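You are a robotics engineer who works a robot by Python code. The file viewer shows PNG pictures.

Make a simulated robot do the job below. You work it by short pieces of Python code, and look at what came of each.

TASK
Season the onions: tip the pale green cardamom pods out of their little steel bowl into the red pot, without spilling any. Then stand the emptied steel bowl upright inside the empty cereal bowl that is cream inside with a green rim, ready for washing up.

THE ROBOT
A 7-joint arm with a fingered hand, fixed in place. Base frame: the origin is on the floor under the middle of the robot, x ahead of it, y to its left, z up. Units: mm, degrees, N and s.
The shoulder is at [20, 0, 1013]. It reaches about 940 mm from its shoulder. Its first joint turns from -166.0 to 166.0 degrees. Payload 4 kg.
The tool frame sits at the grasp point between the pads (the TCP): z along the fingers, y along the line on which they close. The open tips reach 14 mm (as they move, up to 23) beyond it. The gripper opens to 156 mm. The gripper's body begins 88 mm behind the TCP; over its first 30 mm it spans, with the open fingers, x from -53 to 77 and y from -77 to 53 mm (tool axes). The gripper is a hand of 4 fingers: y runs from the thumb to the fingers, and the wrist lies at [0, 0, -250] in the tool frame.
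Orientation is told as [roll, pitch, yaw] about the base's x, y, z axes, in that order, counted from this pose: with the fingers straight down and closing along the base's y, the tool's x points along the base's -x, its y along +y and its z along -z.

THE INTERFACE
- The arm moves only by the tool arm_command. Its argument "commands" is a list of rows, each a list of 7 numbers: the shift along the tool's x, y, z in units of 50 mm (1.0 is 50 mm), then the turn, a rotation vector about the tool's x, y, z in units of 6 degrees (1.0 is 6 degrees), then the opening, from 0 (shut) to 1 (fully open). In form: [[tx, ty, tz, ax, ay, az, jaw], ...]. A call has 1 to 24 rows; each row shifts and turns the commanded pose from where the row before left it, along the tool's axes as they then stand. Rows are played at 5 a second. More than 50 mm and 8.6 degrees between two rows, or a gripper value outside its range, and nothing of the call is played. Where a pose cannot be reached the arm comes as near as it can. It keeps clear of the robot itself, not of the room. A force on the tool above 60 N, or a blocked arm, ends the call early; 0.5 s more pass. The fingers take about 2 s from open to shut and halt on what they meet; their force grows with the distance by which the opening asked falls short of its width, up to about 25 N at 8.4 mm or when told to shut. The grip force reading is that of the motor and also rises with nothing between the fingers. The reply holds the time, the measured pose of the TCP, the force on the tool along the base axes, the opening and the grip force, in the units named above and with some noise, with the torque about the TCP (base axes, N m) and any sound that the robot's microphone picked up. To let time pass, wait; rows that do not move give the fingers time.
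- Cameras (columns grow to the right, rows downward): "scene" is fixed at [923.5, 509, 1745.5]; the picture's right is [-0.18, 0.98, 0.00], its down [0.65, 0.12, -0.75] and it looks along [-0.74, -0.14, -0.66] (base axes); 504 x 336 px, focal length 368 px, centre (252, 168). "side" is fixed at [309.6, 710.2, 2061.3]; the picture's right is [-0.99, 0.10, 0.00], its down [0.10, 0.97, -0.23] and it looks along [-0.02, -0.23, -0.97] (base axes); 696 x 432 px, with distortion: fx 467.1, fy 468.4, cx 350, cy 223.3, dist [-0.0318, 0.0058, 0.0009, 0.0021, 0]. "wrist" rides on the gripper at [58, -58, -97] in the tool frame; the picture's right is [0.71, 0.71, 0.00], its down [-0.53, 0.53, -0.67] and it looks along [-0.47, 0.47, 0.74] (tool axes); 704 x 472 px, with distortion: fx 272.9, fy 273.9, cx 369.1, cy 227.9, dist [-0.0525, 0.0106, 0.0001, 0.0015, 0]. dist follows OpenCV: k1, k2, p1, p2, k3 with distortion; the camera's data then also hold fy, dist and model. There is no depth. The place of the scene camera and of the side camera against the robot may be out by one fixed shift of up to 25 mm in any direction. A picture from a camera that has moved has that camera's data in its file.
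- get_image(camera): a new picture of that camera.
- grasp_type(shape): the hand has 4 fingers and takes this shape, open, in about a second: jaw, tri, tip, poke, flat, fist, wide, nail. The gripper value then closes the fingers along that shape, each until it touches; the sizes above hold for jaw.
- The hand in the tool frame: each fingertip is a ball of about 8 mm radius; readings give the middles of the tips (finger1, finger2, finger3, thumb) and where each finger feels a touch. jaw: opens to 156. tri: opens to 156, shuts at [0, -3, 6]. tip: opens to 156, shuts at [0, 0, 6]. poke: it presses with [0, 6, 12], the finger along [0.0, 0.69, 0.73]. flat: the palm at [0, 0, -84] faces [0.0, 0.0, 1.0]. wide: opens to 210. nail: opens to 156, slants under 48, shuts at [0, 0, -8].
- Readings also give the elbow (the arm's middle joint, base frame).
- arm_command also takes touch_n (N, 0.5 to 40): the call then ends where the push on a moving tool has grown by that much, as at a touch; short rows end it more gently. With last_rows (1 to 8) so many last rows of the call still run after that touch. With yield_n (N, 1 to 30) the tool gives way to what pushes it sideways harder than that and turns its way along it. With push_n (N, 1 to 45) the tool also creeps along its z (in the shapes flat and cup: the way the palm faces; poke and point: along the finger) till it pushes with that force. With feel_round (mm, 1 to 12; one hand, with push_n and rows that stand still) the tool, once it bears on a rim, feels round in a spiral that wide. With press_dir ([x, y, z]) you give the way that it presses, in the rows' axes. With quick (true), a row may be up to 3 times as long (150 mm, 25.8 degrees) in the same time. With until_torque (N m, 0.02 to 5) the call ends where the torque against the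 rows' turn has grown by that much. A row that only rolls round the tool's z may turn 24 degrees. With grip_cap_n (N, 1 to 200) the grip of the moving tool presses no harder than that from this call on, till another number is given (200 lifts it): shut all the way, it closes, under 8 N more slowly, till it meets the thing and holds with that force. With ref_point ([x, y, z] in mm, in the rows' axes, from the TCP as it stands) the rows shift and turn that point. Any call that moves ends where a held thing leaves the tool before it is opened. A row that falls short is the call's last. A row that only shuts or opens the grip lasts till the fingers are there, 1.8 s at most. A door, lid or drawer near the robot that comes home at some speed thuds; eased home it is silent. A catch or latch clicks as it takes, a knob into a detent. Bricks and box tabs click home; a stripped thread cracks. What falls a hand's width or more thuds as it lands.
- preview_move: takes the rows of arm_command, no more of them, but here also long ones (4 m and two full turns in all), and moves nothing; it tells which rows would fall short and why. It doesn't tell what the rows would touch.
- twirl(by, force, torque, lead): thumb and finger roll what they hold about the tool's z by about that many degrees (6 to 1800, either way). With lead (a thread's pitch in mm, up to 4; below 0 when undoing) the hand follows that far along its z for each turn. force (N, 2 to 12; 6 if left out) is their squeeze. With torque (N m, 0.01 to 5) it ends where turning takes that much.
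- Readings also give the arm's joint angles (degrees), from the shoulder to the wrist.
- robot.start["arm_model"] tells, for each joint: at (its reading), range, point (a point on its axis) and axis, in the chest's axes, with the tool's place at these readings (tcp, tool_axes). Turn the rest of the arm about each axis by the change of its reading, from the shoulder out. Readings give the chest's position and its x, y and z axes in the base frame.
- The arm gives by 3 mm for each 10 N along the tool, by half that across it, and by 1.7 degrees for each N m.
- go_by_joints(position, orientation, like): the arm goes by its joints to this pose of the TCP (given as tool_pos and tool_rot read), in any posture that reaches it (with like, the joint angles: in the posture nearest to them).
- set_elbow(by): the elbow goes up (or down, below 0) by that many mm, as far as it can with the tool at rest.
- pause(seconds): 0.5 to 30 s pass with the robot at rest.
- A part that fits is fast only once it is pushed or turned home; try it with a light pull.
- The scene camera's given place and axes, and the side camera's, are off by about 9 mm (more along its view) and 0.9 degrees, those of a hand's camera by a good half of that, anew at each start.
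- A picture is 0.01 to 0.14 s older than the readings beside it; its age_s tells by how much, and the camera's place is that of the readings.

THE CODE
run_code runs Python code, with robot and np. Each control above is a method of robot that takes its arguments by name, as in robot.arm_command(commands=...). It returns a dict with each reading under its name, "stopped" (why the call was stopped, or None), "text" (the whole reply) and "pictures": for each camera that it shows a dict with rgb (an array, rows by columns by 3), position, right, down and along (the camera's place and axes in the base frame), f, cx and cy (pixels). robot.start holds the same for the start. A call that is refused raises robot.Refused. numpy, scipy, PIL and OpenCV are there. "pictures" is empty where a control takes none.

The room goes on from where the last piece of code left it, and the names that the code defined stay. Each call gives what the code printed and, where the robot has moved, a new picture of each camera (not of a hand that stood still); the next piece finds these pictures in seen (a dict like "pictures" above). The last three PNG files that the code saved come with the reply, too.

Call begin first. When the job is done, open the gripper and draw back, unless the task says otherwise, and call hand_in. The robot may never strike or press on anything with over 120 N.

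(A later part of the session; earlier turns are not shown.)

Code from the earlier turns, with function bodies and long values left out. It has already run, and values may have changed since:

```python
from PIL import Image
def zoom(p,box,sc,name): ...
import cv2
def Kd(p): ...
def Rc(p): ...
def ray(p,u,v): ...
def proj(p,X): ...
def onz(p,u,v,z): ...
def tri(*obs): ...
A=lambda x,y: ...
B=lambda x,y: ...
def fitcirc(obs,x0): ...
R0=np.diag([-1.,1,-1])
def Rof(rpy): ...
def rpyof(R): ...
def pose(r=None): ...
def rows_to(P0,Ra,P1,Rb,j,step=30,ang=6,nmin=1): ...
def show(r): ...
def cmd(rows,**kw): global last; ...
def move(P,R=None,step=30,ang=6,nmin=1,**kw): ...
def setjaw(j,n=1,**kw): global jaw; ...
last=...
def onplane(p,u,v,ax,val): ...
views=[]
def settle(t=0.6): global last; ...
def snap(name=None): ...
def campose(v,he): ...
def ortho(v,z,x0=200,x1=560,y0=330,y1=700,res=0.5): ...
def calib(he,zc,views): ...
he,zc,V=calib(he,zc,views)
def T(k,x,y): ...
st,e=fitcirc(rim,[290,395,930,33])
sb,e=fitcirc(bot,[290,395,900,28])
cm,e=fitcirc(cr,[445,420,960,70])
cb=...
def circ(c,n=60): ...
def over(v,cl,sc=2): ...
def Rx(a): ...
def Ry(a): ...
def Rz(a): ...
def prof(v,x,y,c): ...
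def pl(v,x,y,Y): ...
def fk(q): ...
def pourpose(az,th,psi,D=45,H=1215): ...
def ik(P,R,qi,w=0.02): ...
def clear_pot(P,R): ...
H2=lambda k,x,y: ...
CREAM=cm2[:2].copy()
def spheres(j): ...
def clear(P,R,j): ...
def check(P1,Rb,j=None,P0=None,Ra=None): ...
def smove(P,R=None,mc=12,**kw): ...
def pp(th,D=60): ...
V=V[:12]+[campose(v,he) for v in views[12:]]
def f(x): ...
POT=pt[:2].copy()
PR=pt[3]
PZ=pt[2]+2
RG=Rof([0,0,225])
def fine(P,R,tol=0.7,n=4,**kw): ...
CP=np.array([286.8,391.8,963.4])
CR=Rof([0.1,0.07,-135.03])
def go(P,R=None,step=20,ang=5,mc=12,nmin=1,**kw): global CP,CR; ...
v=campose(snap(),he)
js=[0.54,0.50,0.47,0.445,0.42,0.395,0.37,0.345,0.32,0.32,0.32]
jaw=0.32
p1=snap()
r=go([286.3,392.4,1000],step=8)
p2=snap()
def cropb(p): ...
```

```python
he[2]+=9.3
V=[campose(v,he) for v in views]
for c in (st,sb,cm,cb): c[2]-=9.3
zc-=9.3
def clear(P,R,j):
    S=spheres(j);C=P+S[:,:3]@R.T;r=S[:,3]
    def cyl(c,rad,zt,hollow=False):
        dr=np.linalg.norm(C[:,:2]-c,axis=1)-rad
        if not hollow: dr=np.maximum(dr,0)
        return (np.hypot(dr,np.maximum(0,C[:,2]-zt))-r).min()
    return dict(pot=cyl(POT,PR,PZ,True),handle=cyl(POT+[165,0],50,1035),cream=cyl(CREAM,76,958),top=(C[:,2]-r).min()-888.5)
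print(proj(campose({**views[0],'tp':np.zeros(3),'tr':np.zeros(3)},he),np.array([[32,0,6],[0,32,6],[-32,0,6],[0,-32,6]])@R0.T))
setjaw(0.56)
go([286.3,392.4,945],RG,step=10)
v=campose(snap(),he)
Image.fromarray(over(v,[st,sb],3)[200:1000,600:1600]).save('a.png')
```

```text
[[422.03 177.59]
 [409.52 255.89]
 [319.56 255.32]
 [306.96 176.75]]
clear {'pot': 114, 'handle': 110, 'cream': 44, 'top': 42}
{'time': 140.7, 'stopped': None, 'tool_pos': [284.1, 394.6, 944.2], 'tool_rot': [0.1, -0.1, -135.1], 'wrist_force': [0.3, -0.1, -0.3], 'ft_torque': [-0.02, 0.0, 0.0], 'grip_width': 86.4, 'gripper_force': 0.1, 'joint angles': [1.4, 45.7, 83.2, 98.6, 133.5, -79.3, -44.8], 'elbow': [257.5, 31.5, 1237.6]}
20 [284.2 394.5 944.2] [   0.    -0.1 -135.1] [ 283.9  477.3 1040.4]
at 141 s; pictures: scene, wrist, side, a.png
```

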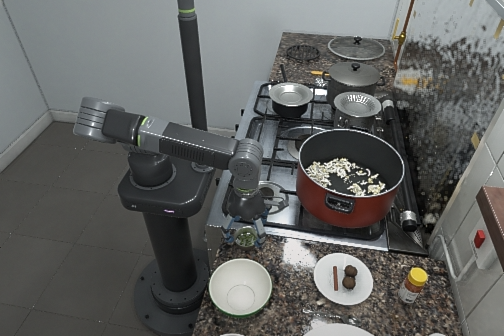

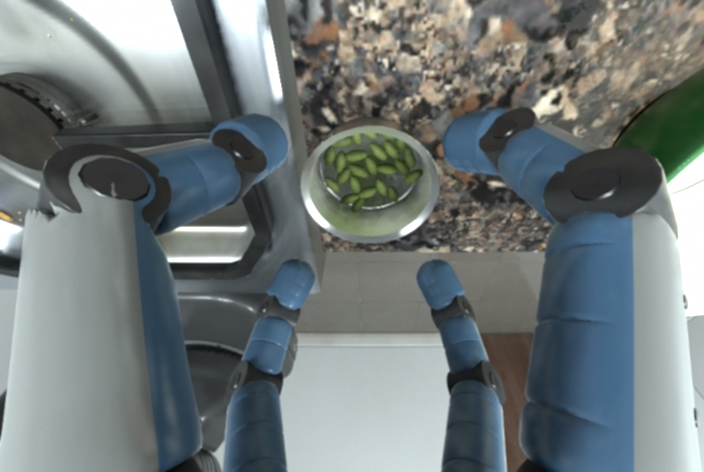

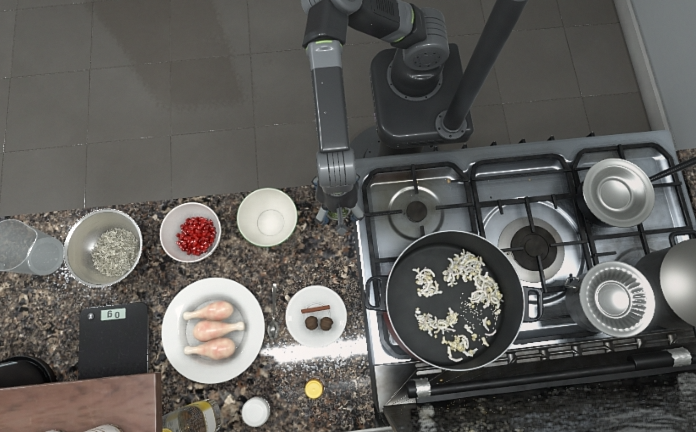

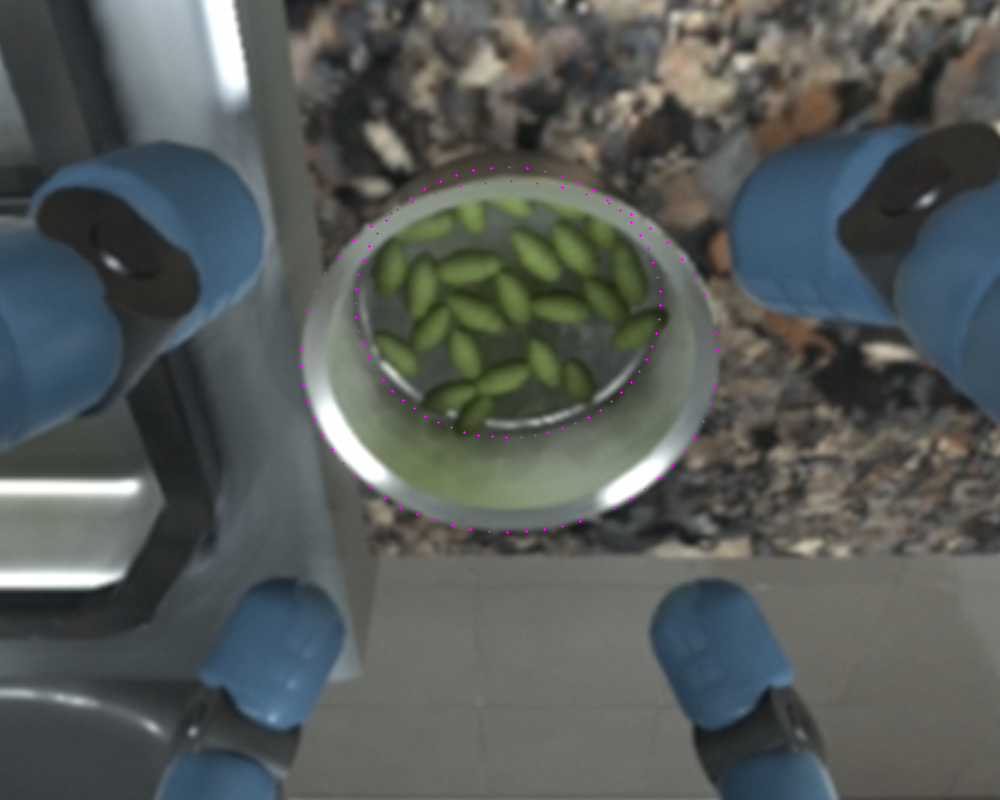

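```python
CP=CP+np.array([-1.5,1.5,-0.4])
r=go([286.3,392.4,911.5],RG,step=3,mc=5,touch_n=4)
print(settle()['text'])
v=campose(snap(),he)
Image.fromarray(over(v,[st,sb],3)[200:1000,600:1600]).save('a.png')
```

```text
clear {'pot': 112, 'handle': 108, 'cream': 41, 'top': 8}
{'time': 144.2, 'stopped': None, 'tool_pos': [287.0, 392.9, 912.2], 'tool_rot': [0.0, -0.1, -135.1], 'wrist_force': [1.0, 0.2, -1.8], 'ft_torque': [-0.01, 0.0, -0.02], 'grip_width': 86.4, 'gripper_force': 0.1, 'joint angles': [0.9, 47.6, 80.6, 101.0, 131.2, -75.7, -43.8], 'elbow': [263.4, 31.3, 1228.6]}
time: 144.8
tool_pos: [286.9, 392.9, 912.0]
tool_rot: [0.0, -0.1, -135.1]
wrist_force: [0.1, -0.5, 0.4]
mean force: [0.25, 0.34, -0.13]
ft_torque: [0.0, -0.01, 0.01]
grip_width: 86.4
gripper_force: 0.0
shape: jaw
fingertips: [[50.7, 0.2, 5.9], [0.3, 51.3, 6.6], [-50.7, -0.4, 6.3], [-0.1, -50.6, 6.5]]
joint angles: [0.9, 47.6, 80.6, 101.1, 131.2, -75.7, -43.8]
elbow: [267.5, 32.4, 1228.2]
chest position: [0.3, 0.1, 1013.3]
chest axes: [[1.0, 0.0, 0.0], [0.0, 1.0, 0.0], [0.0, 0.0, 1.0]]
21 [287.  392.9 912.1] [   0.    -0.1 -135.1] [ 285.7  473.6 1009.1]
at 145 s; pictures: scene, wrist, side, a.png
```

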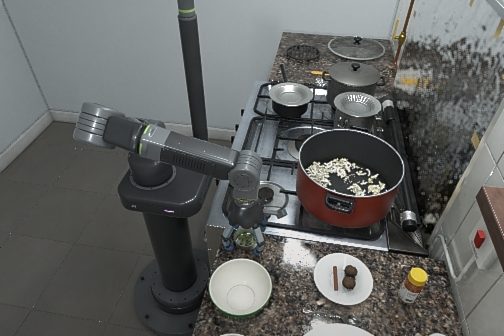

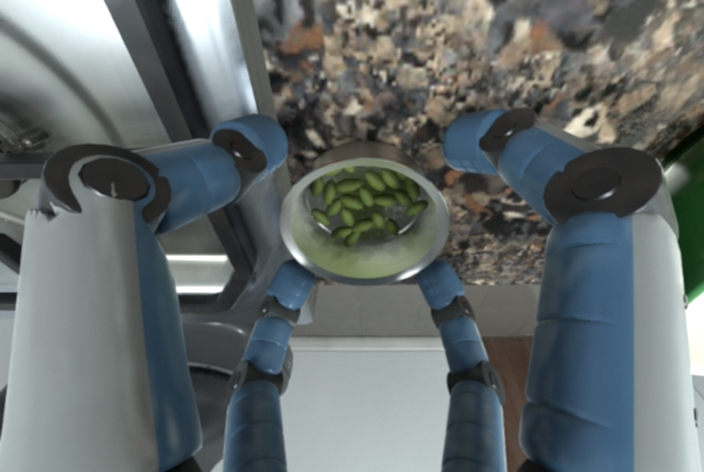

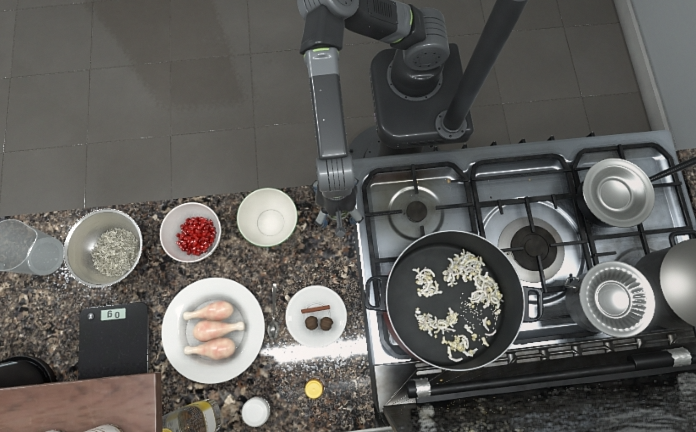

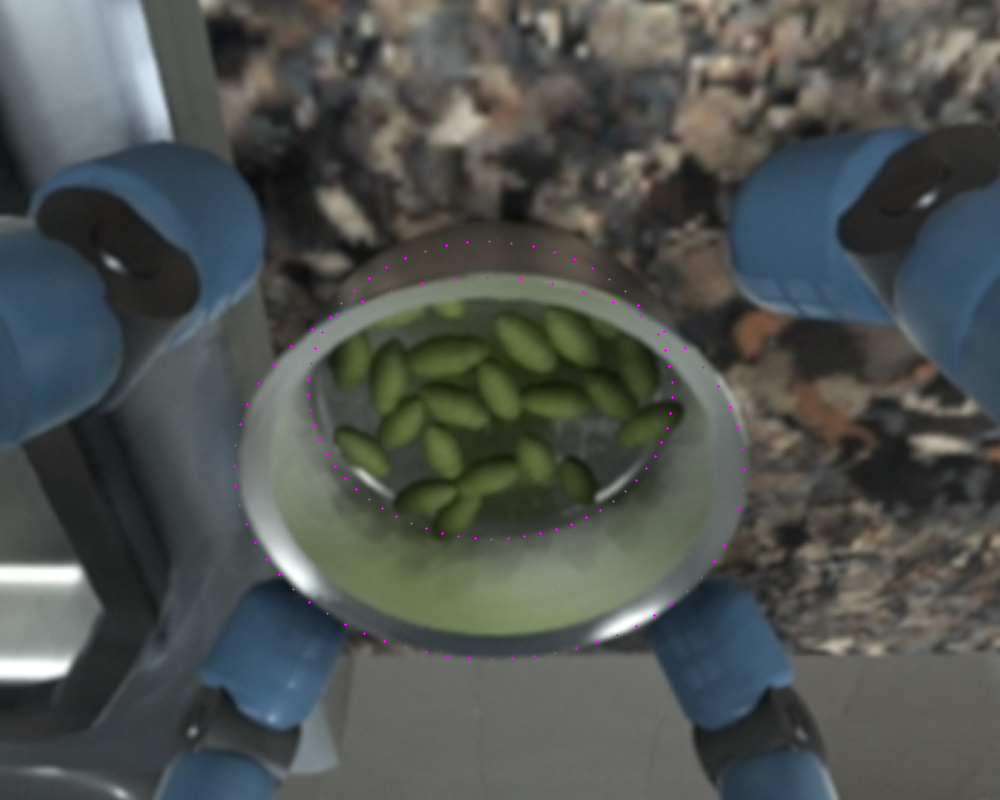

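```python
js=[0.52,0.49,0.465,0.44,0.415,0.39,0.365,0.34,0.34,0.34]
r=cmd([[0,0,0,0,0,0,j] for j in js],grip_cap_n=12);jaw=0.34
print(r['text']);print(settle()['text'])
p=snap();Image.fromarray(cv2.resize(p['rgb'][80:340,200:540],None,fx=4,fy=4,interpolation=cv2.INTER_CUBIC)).save('a.png')
```

```text
time: 147.7
tool_pos: [287.0, 392.9, 912.0]
tool_rot: [0.0, -0.1, -135.1]
wrist_force: [-1.0, -0.3, 0.1]
mean force: [0.06, 0.08, -0.05]
ft_torque: [-0.01, -0.03, 0.0]
grip_width: 62.8
gripper_force: 11.9
shape: jaw
fingertips: [[38.2, -0.1, 5.4], [0.6, 37.5, 4.5], [-37.2, -0.5, 5.3], [0.0, -38.0, 4.8]]
touch: [[32.0, 0.0, 5.2], [-0.4, 30.2, 5.1], [-31.8, -0.5, 4.3], [0.2, -34.1, 0.8]]
joint angles: [0.9, 47.6, 80.6, 101.1, 131.2, -75.7, -43.8]
elbow: [265.5, 32.6, 1229.6]
joints allow a turn about the tool's z of: [230.0, -140.0]
chest position: [0.3, 0.1, 1013.3]
chest axes: [[1.0, 0.0, 0.0], [0.0, 1.0, 0.0], [0.0, 0.0, 1.0]]
time: 148.3
tool_pos: [286.9, 392.9, 912.0]
tool_rot: [0.0, -0.1, -135.1]
wrist_force: [-0.3, -0.8, -1.1]
mean force: [-0.32, -0.12, 0.14]
ft_torque: [0.02, 0.0, 0.04]
grip_width: 62.8
gripper_force: 12.3
shape: jaw
fingertips: [[37.2, 0.0, 5.7], [0.0, 37.3, 6.3], [-37.2, -0.5, 5.3], [0.0, -38.0, 4.8]]
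touch: [[32.4, 1.2, 4.9], [-0.4, 31.4, 4.7], [-31.8, -1.0, 5.2], [-1.2, -33.9, 1.0]]
joint angles: [0.9, 47.6, 80.6, 101.1, 131.2, -75.7, -43.8]
elbow: [265.5, 32.6, 1229.6]
chest position: [0.3, 0.1, 1013.3]
chest axes: [[1.0, 0.0, 0.0], [0.0, 1.0, 0.0], [0.0, 0.0, 1.0]]
22 [286.9 392.9 912. ] [   0.    -0.1 -135.1] [ 285.6  473.6 1009. ]
at 149 s; pictures: scene, wrist, side, a.png
```

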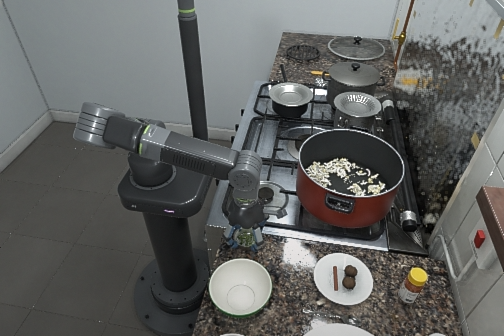

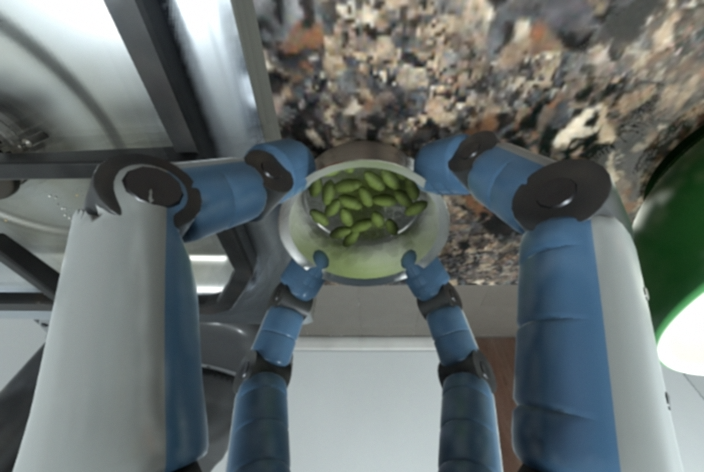

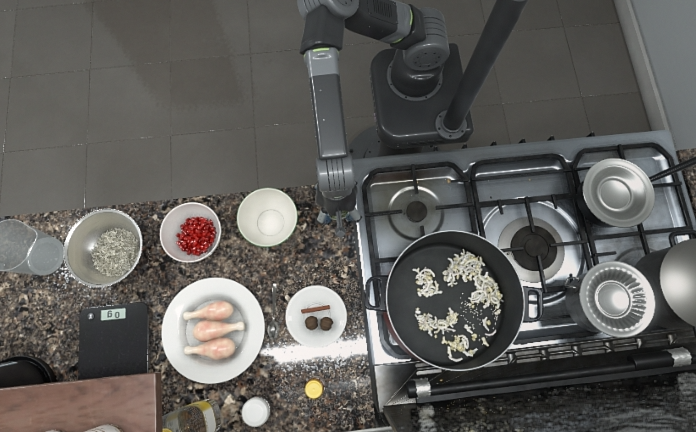

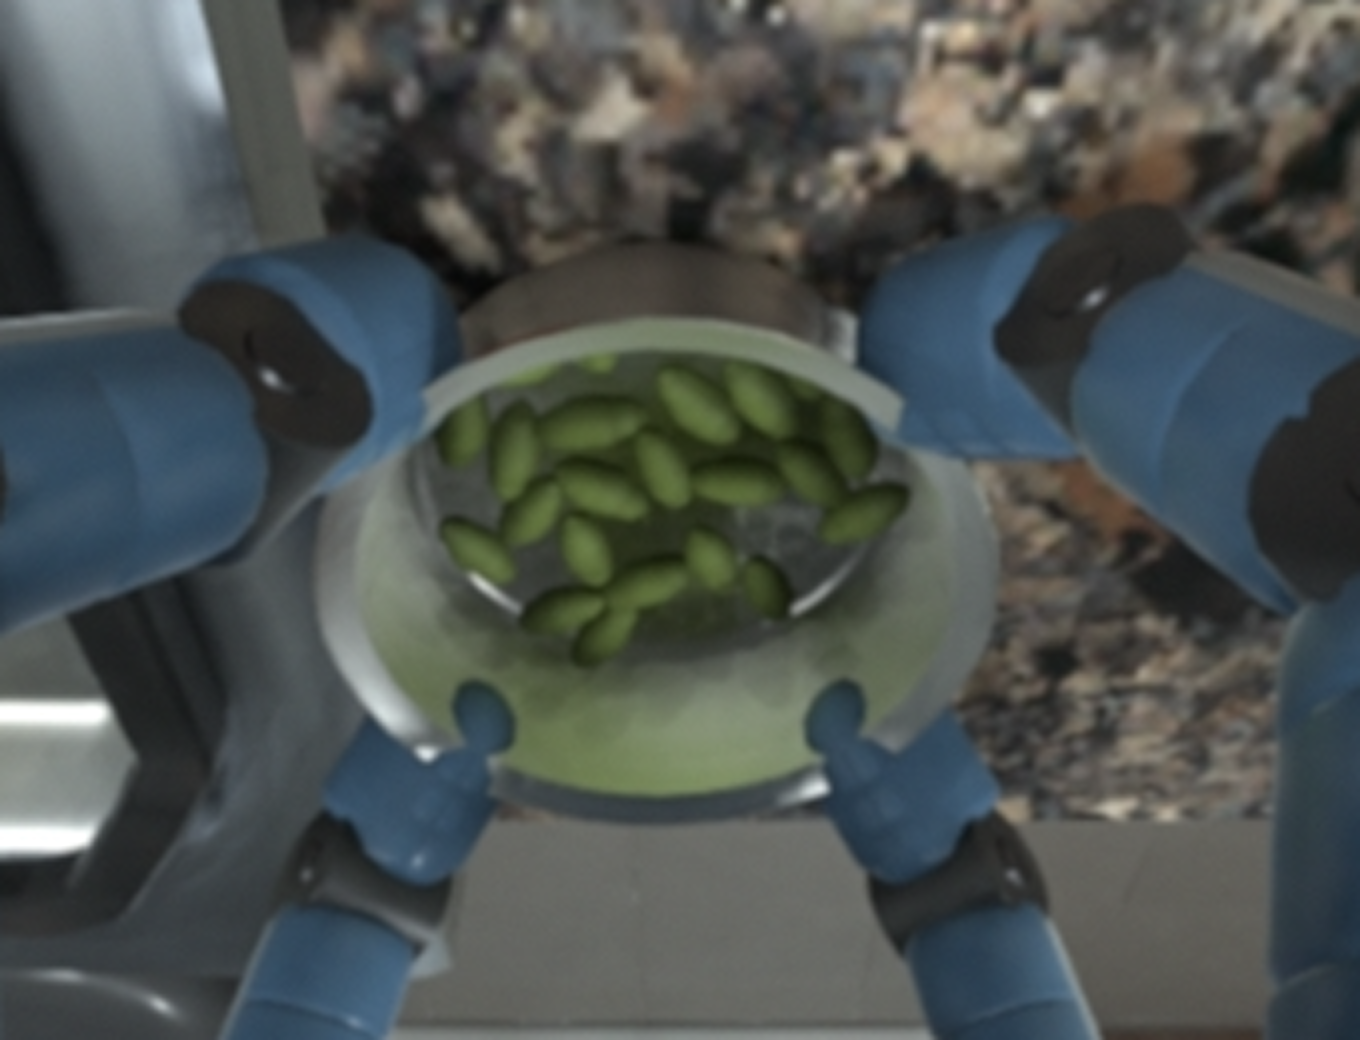

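```python
pg=p
r=go([286.3,392.4,927],step=2,mc=5);print(settle(1.5)['text'])
p1=snap()
if not r['stopped'] and last['grip_width']>60:
    r=go([286.3,392.4,980],step=6);print(settle(1.5)['text'])
p2=snap()
Image.fromarray(np.hstack([cropb(pg),cropb(p2)])).save('a.png')
```

```text
clear {'pot': 114, 'handle': 109, 'cream': 42, 'top': 8}
{'time': 150.9, 'stopped': None, 'tool_pos': [287.2, 391.1, 925.5], 'tool_rot': [0.0, -0.1, -135.1], 'wrist_force': [-0.7, -0.9, 0.0], 'ft_torque': [0.0, 0.0, -0.03], 'grip_width': 62.8, 'gripper_force': 11.9, 'joint angles': [1.6, 46.8, 81.9, 100.1, 132.3, -77.2, -44.6], 'elbow': [260.6, 30.5, 1232.6]}
time: 152.4
tool_pos: [287.3, 391.2, 925.5]
tool_rot: [0.0, -0.1, -135.1]
wrist_force: [0.9, 0.5, -0.7]
mean force: [0.28, 0.27, -0.35]
ft_torque: [0.04, 0.03, -0.02]
grip_width: 62.8
gripper_force: 12.2
shape: jaw
fingertips: [[37.2, 0.0, 5.7], [0.3, 36.7, 6.2], [-36.9, 2.0, 4.8], [0.0, -38.0, 4.8]]
touch: [[32.4, 0.8, 5.2], [-0.1, 31.8, 4.5], [-31.3, 0.2, 5.1], [-1.2, -34.2, 1.1]]
joint angles: [1.5, 46.8, 81.9, 100.1, 132.3, -77.2, -44.6]
elbow: [260.6, 30.5, 1232.6]
chest position: [0.3, 0.1, 1013.3]
chest axes: [[1.0, 0.0, 0.0], [0.0, 1.0, 0.0], [0.0, 0.0, 1.0]]
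23 [287.3 391.2 925.5] [   0.    -0.1 -135.1] [ 287.5  474.5 1023.1]
clear {'pot': 114, 'handle': 109, 'cream': 45, 'top': 24}
{'time': 155.3, 'stopped': None, 'tool_pos': [288.6, 390.8, 979.8], 'tool_rot': [0.0, -0.1, -135.0], 'wrist_force': [-0.4, 0.4, -1.2], 'ft_torque': [0.04, 0.01, 0.0], 'grip_width': 62.8, 'gripper_force': 12.5, 'joint angles': [2.6, 44.0, 85.8, 95.3, 135.7, -83.2, -46.8], 'elbow': [249.7, 27.7, 1246.3]}
time: 156.8
tool_pos: [288.7, 390.6, 979.7]
tool_rot: [0.0, -0.1, -135.1]
wrist_force: [-0.1, -0.2, 0.4]
mean force: [-0.15, -0.24, -0.37]
ft_torque: [0.02, 0.02, -0.01]
grip_width: 62.8
gripper_force: 12.4
shape: jaw
fingertips: [[36.7, 1.2, 5.2], [0.3, 36.7, 6.2], [-36.8, 1.1, 5.2], [0.0, -38.0, 4.8]]
touch: [[31.5, 1.3, 4.8], [-0.2, 31.6, 4.5], [-31.7, 0.6, 5.5], [-0.7, -33.7, 1.2]]
joint angles: [2.6, 44.0, 85.8, 95.3, 135.7, -83.2, -46.8]
elbow: [249.7, 27.7, 1246.3]
chest position: [0.3, 0.1, 1013.3]
chest axes: [[1.0, 0.0, 0.0], [0.0, 1.0, 0.0], [0.0, 0.0, 1.0]]
24 [288.7 390.6 979.7] [   0.    -0.1 -135.1] [ 288.5  473.4 1075.9]
at 157 s; pictures: scene, wrist, side, a.png
```

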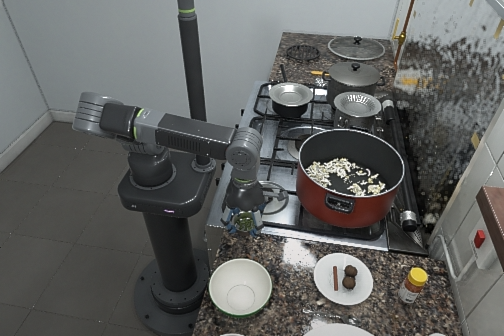

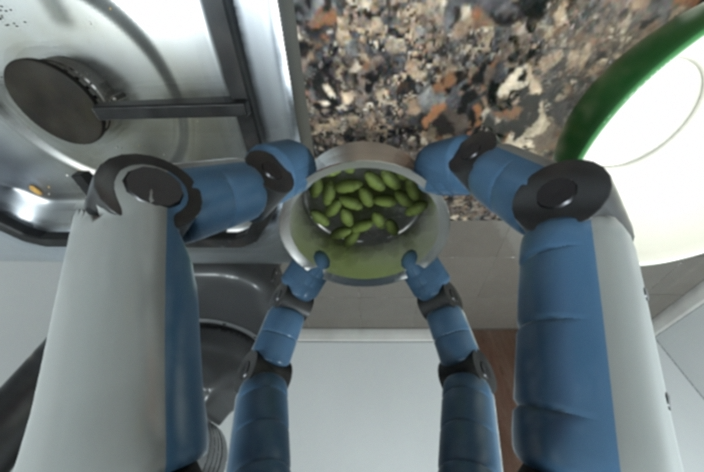

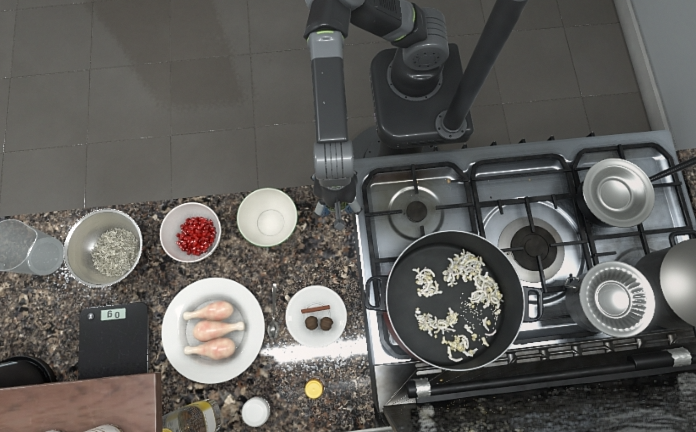

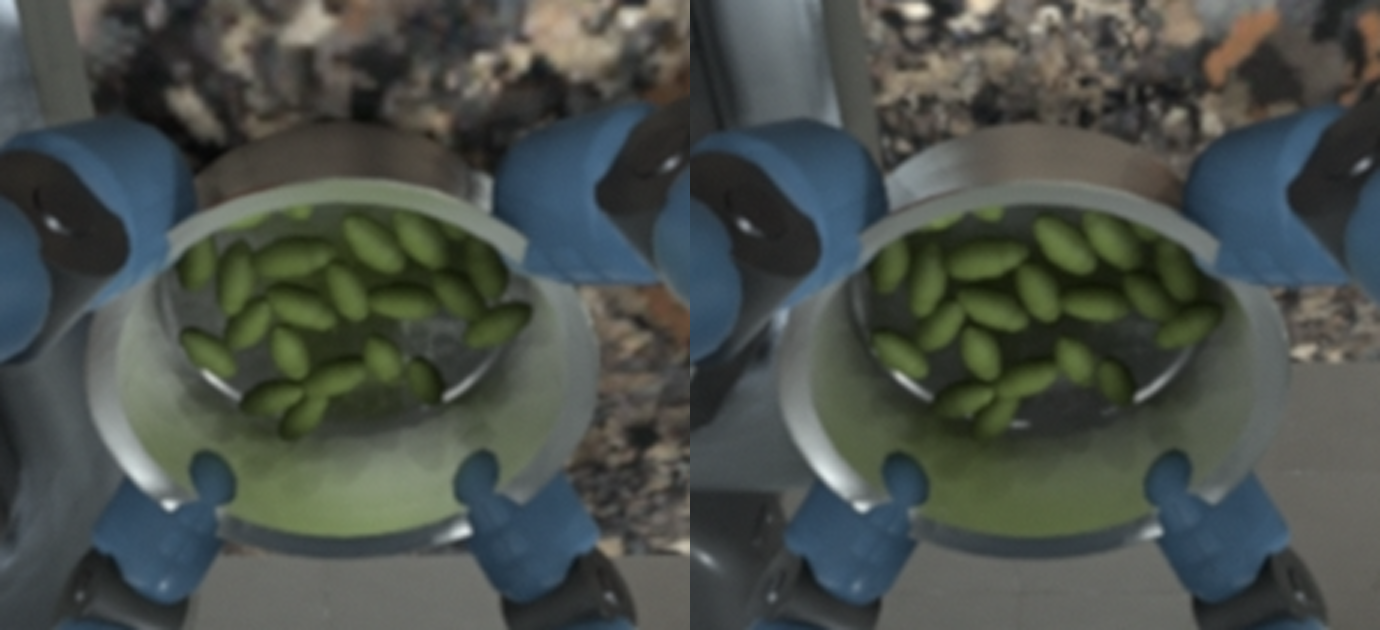

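```python
def held():
    assert not last['stopped'] and 60<last['grip_width']<66,last['text']
go([286,395,1105],Rof([0,0,240]),step=14,ang=3);held()
go([195,475,1122],pp(8)[1],step=14,ang=2.5);held()
go(*pp(22,120),step=12,ang=2);held()
go(*pp(35,52),step=10,ang=2);held()
p=snap();print(last['text'])
Image.fromarray(cropb(p)).save('a.png')
```

```text
clear {'pot': 116, 'handle': 116, 'cream': 60, 'top': 76}
{'time': 159.6, 'stopped': None, 'tool_pos': [286.0, 394.7, 1103.9], 'tool_rot': [0.1, 0.0, -120.4], 'wrist_force': [0.0, -0.2, -0.9], 'ft_torque': [0.05, 0.0, -0.03], 'grip_width': 62.8, 'gripper_force': 12.3, 'joint angles': [-2.4, 41.3, 91.9, 77.1, 137.8, -100.9, -64.4], 'elbow': [230.7, 47.9, 1258.0]}
clear {'pot': 71, 'handle': 118, 'cream': 149, 'top': 202}
{'time': 161.9, 'stopped': None, 'tool_pos': [196.4, 474.5, 1121.5], 'tool_rot': [-5.4, 5.6, -113.5], 'wrist_force': [-0.2, -0.2, -0.8], 'ft_torque': [-0.02, -0.01, -0.01], 'grip_width': 62.8, 'gripper_force': 11.7, 'joint angles': [-15.5, 41.7, 92.1, 73.3, 138.8, -96.3, -60.7], 'elbow': [215.8, 93.3, 1256.4]}
clear {'pot': 41, 'handle': 106, 'cream': 213, 'top': 206}
{'time': 164.4, 'stopped': None, 'tool_pos': [106.1, 537.5, 1118.5], 'tool_rot': [-15.9, 15.5, -115.4], 'wrist_force': [0.9, 0.3, -0.3], 'ft_torque': [0.01, 0.0, 0.0], 'grip_width': 62.8, 'gripper_force': 11.9, 'joint angles': [-18.4, 42.3, 95.5, 80.7, 139.1, -78.5, -50.7], 'elbow': [211.7, 105.1, 1256.4]}
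clear {'pot': 41, 'handle': 96, 'cream': 283, 'top': 206}
{'time': 166.4, 'stopped': None, 'tool_pos': [79.9, 601.7, 1124.1], 'tool_rot': [-26.2, 24.0, -118.7], 'wrist_force': [-0.5, 0.0, -0.4], 'ft_torque': [0.01, -0.01, -0.03], 'grip_width': 62.8, 'gripper_force': 11.6, 'joint angles': [-22.6, 45.8, 94.2, 80.4, 135.4, -64.7, -48.6], 'elbow': [219.2, 122.5, 1243.6]}
25 [  79.7  602.1 1124.3] [ -26.3   24.1 -118.9] [  75.1  613.  1250.4]
time: 167.0
tool_pos: [79.7, 602.1, 1124.3]
tool_rot: [-26.3, 24.1, -118.9]
wrist_force: [0.6, 0.0, -0.6]
mean force: [0.11, -0.33, -0.33]
ft_torque: [-0.02, 0.0, 0.01]
grip_width: 62.8
gripper_force: 11.9
shape: jaw
fingertips: [[38.2, 1.3, 5.2], [0.3, 36.7, 6.2], [-36.9, -0.3, 5.6], [0.0, -38.0, 4.8]]
touch: [[32.5, 1.1, 5.3], [-0.3, 31.7, 4.7], [-31.9, 0.2, 4.6], [-0.8, -33.4, 1.0]]
joint angles: [-22.6, 45.8, 94.2, 80.3, 135.4, -64.7, -48.6]
elbow: [219.2, 122.5, 1243.6]
chest position: [0.3, 0.1, 1013.3]
chest axes: [[1.0, 0.0, 0.0], [0.0, 1.0, 0.0], [0.0, 0.0, 1.0]]
at 167 s; pictures: scene, wrist, side, a.png
```

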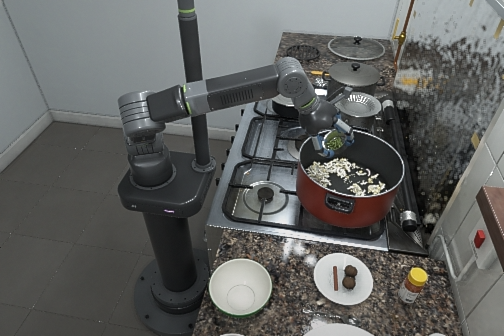

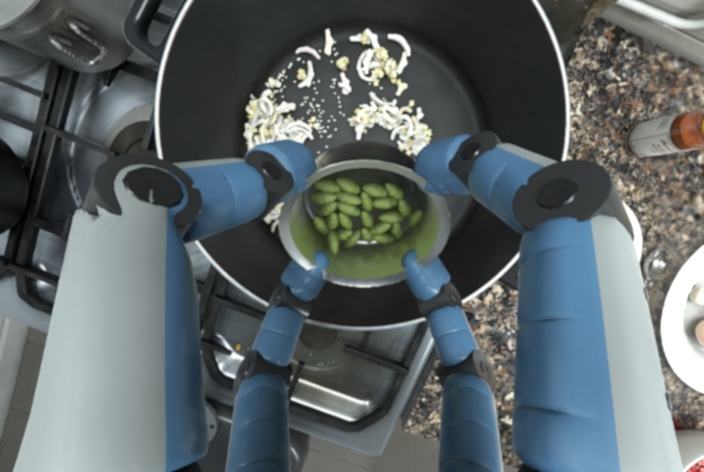

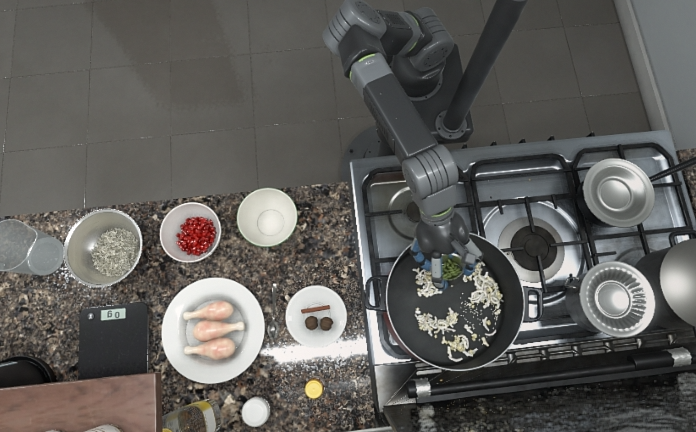

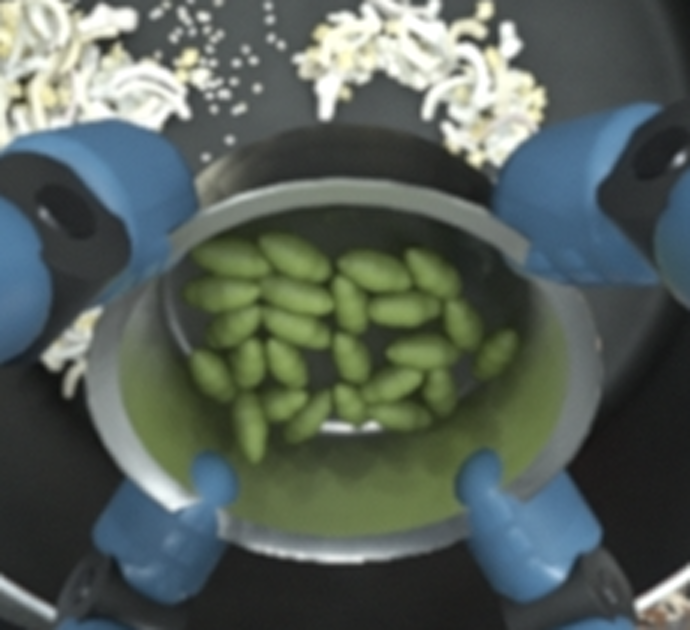

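```python
Hs={0:1100,30:1125,45:1120,60:1115,75:1118,90:1128,100:1142,110:1162,120:1190,130:1234,140:1290}
ims=[]
for t in (55,72,85):
    go(*pp(t,48),step=8,ang=2);held();p=snap();ims.append(cropb(p))
Image.fromarray(np.hstack(ims)).resize((1500,457)).save('a.png')
```

```text
clear {'pot': 47, 'handle': 80, 'cream': 299, 'top': 196}
{'time': 169.8, 'stopped': None, 'tool_pos': [78.1, 605.2, 1116.4], 'tool_rot': [-45.4, 35.5, -128.4], 'wrist_force': [0.5, 1.1, -0.3], 'ft_torque': [0.0, 0.02, 0.03], 'grip_width': 62.8, 'gripper_force': 11.7, 'joint angles': [-6.9, 50.7, 100.7, 100.2, 130.7, -36.5, -45.3], 'elbow': [261.9, 64.4, 1224.8]}
26 [  78.1  605.4 1116.3] [ -45.4   35.5 -128.4] [  89.8  576.7 1240.1]
clear {'pot': 33, 'handle': 74, 'cream': 266, 'top': 188}
{'time': 172.7, 'stopped': None, 'tool_pos': [76.2, 606.8, 1114.9], 'tool_rot': [-65.6, 42.2, -140.9], 'wrist_force': [0.0, 0.3, -0.6], 'ft_torque': [-0.03, 0.02, 0.0], 'grip_width': 62.8, 'gripper_force': 11.8, 'joint angles': [-0.2, 53.9, 98.7, 111.7, 123.4, -11.8, -41.7], 'elbow': [280.7, 37.9, 1208.1]}
27 [  76.2  606.7 1114.6] [ -65.6   42.2 -140.9] [ 102.4  544.2 1224.2]
clear {'pot': 33, 'handle': 69, 'cream': 229, 'top': 184}
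{'time': 175.1, 'stopped': None, 'tool_pos': [78.3, 605.3, 1124.8], 'tool_rot': [-83.2, 45.1, -153.0], 'wrist_force': [-0.6, 0.5, 0.1], 'ft_torque': [0.0, 0.03, -0.01], 'grip_width': 62.8, 'gripper_force': 11.6, 'joint angles': [1.5, 50.9, 92.1, 117.1, 122.1, 10.4, -41.0], 'elbow': [274.1, 30.8, 1218.4]}
28 [  78.4  605.3 1124.9] [ -83.2   45.1 -153.1] [ 113.1  522.2 1213.9]
at 176 s; pictures: scene, wrist, side, a.png
```

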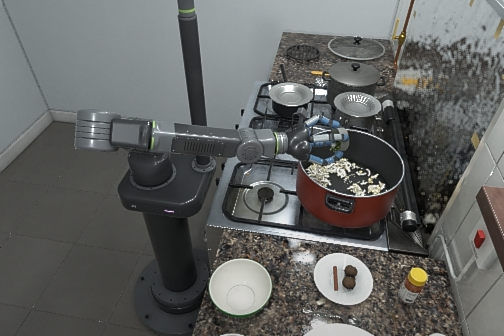

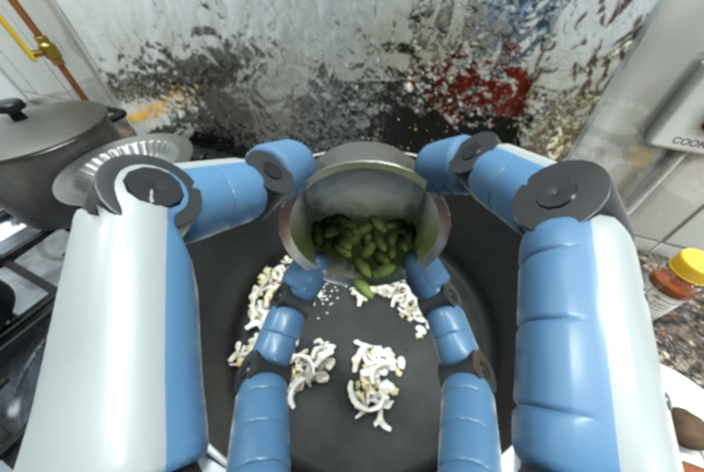

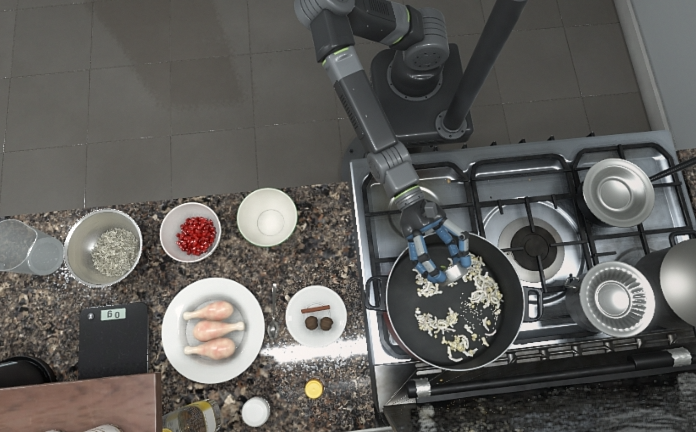

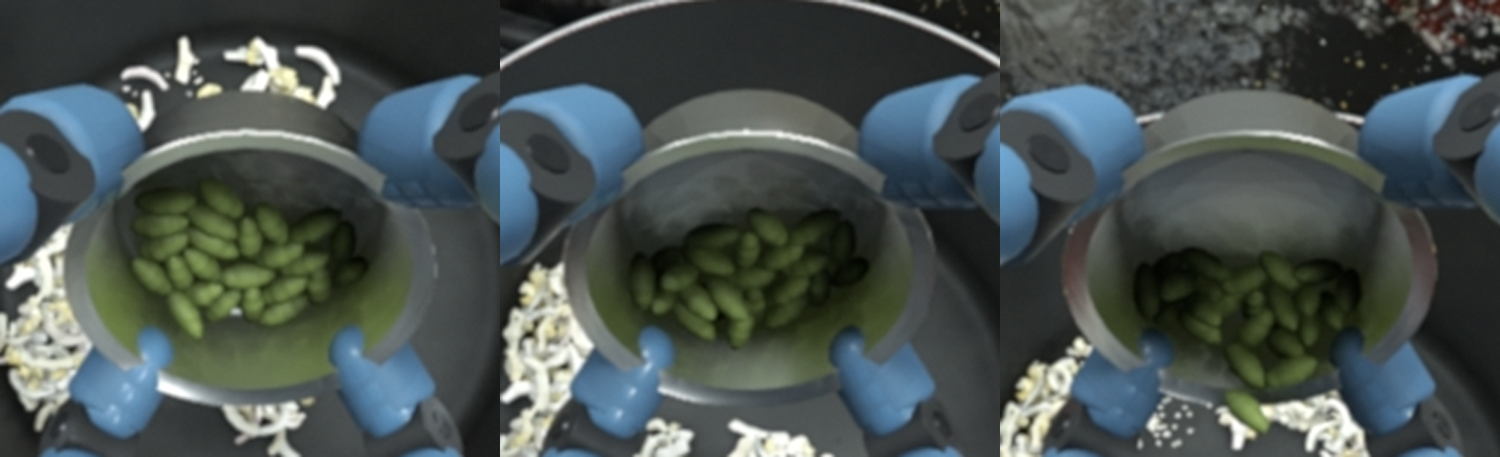

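```python
ims=[]
for t in (94,103,112):
    go(*pp(t,48),step=4,ang=1);held();settle(1.0);p=snap();ims.append(cv2.resize(p['rgb'][110:472,230:510],None,fx=2,fy=2,interpolation=cv2.INTER_CUBIC))
    print([l for l in last['text'].split('\n') if 'sound' in l])
Image.fromarray(np.hstack(ims)).save('a.png')
```

```text
clear {'pot': 27, 'handle': 68, 'cream': 209, 'top': 172}
{'time': 177.8, 'stopped': None, 'tool_pos': [78.5, 606.0, 1132.3], 'tool_rot': [-95.7, 45.2, -162.1], 'wrist_force': [0.0, 0.0, -0.8], 'ft_torque': [-0.02, 0.03, 0.01], 'grip_width': 62.3, 'gripper_force': 12.1, 'joint angles': [-0.2, 51.5, 87.7, 118.9, 124.8, 23.2, -45.9], 'elbow': [278.4, 39.8, 1216.2]}
29 [  78.6  606.  1132.5] [ -95.7   45.2 -162.1] [ 116.3  511.3 1208. ]
[]
clear {'pot': 23, 'handle': 68, 'cream': 196, 'top': 146}
{'time': 181.9, 'stopped': None, 'tool_pos': [77.8, 605.8, 1147.5], 'tool_rot': [-108.6, 43.7, -171.0], 'wrist_force': [-0.1, -0.1, -0.2], 'ft_torque': [-0.05, -0.01, 0.02], 'grip_width': 60.3, 'gripper_force': 12.2, 'joint angles': [-2.8, 55.5, 85.1, 118.9, 124.7, 33.0, -50.4], 'elbow': [286.7, 49.5, 1195.6]}
30 [  77.7  605.7 1147.5] [-108.6   43.7 -171. ] [ 121.6  501.3 1204. ]
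[]
clear {'pot': 23, 'handle': 72, 'cream': 189, 'top': 127}
{'time': 185.9, 'stopped': None, 'tool_pos': [76.8, 606.2, 1165.5], 'tool_rot': [-120.1, 40.8, -178.9], 'wrist_force': [0.2, -0.8, -0.8], 'ft_torque': [-0.03, -0.02, 0.03], 'grip_width': 60.5, 'gripper_force': 11.9, 'joint angles': [-5.9, 60.2, 83.8, 118.0, 123.4, 41.3, -54.1], 'elbow': [297.4, 67.8, 1173.3]}
31 [  76.9  606.4 1165.3] [-120.1   40.8 -178.9] [ 121.7  494.  1204.3]
[]
at 188 s; pictures: scene, wrist, side, a.png
```

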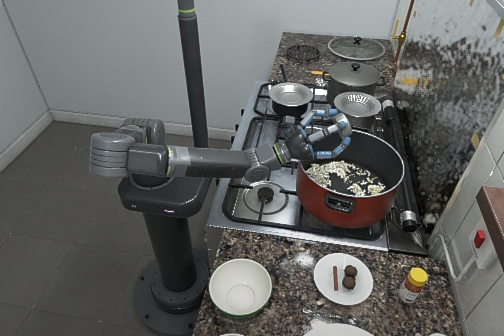

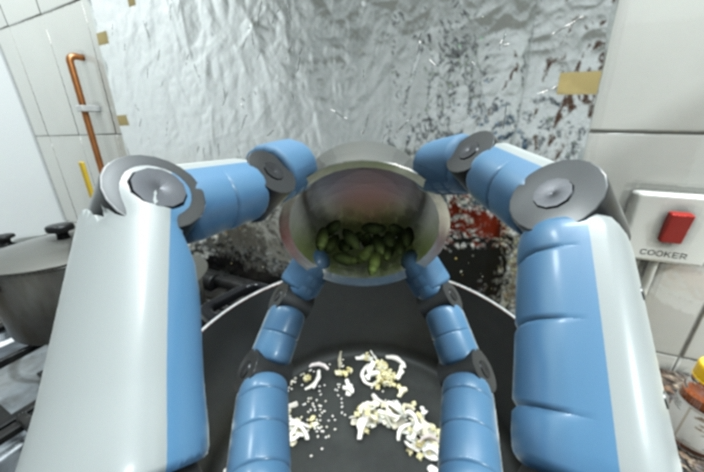

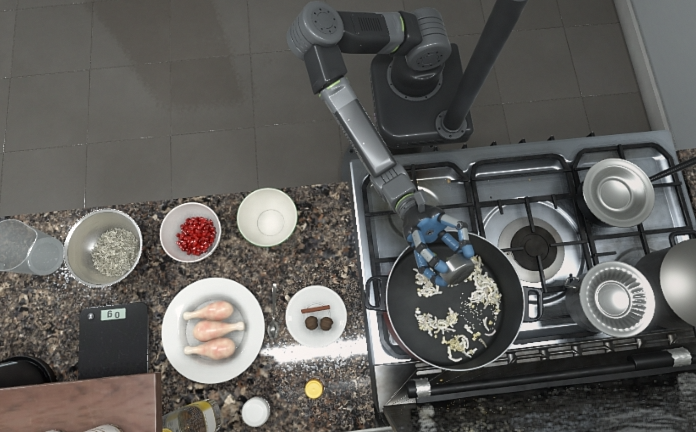

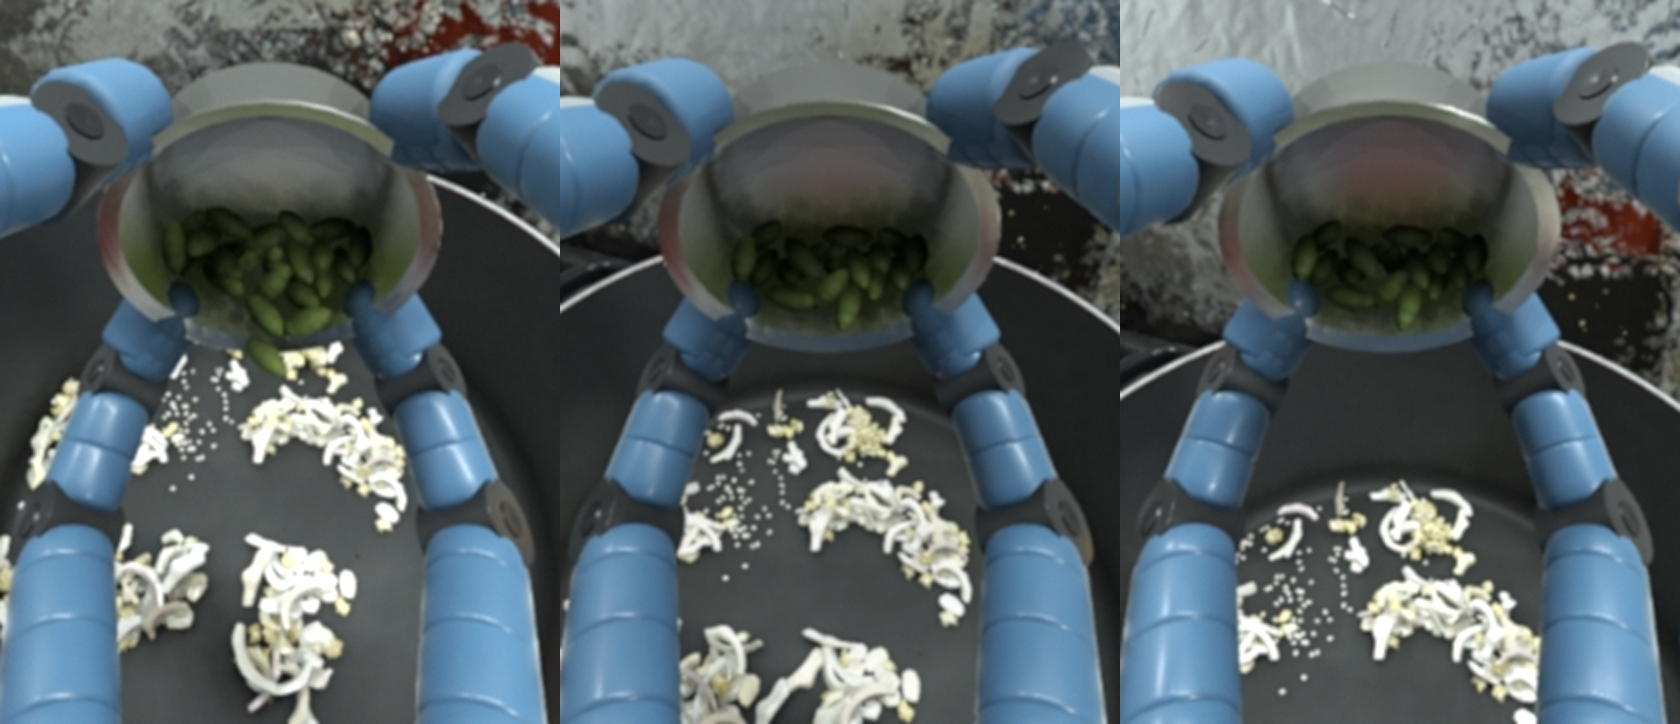

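```python
print(last['text'])
zoom(seen['side'],(370,190,550,380),7,'a.png')
zoom(seen['scene'],(240,95,420,245),7,'b.png')
```

```text
time: 187.5
tool_pos: [76.9, 606.4, 1165.3]
tool_rot: [-120.1, 40.8, -178.9]
wrist_force: [0.0, 0.3, -0.4]
mean force: [0.01, 0.14, -0.65]
ft_torque: [0.01, 0.0, 0.01]
grip_width: 60.5
gripper_force: 12.0
shape: jaw
fingertips: [[36.9, -0.4, 6.3], [0.0, 37.7, 5.6], [-37.0, 0.8, 6.2], [-0.4, -38.6, 5.5]]
touch: [[32.6, 1.0, 5.0], [-0.7, 32.2, 5.4], [-31.8, 0.2, 4.5], [-1.0, -34.5, 1.0]]
joint angles: [-6.0, 60.3, 83.7, 118.0, 123.4, 41.3, -54.1]
elbow: [298.0, 67.4, 1171.5]
chest position: [0.3, 0.1, 1013.3]
chest axes: [[1.0, 0.0, 0.0], [0.0, 1.0, 0.0], [0.0, 0.0, 1.0]]
at 188 s; pictures: a.png, b.png
```

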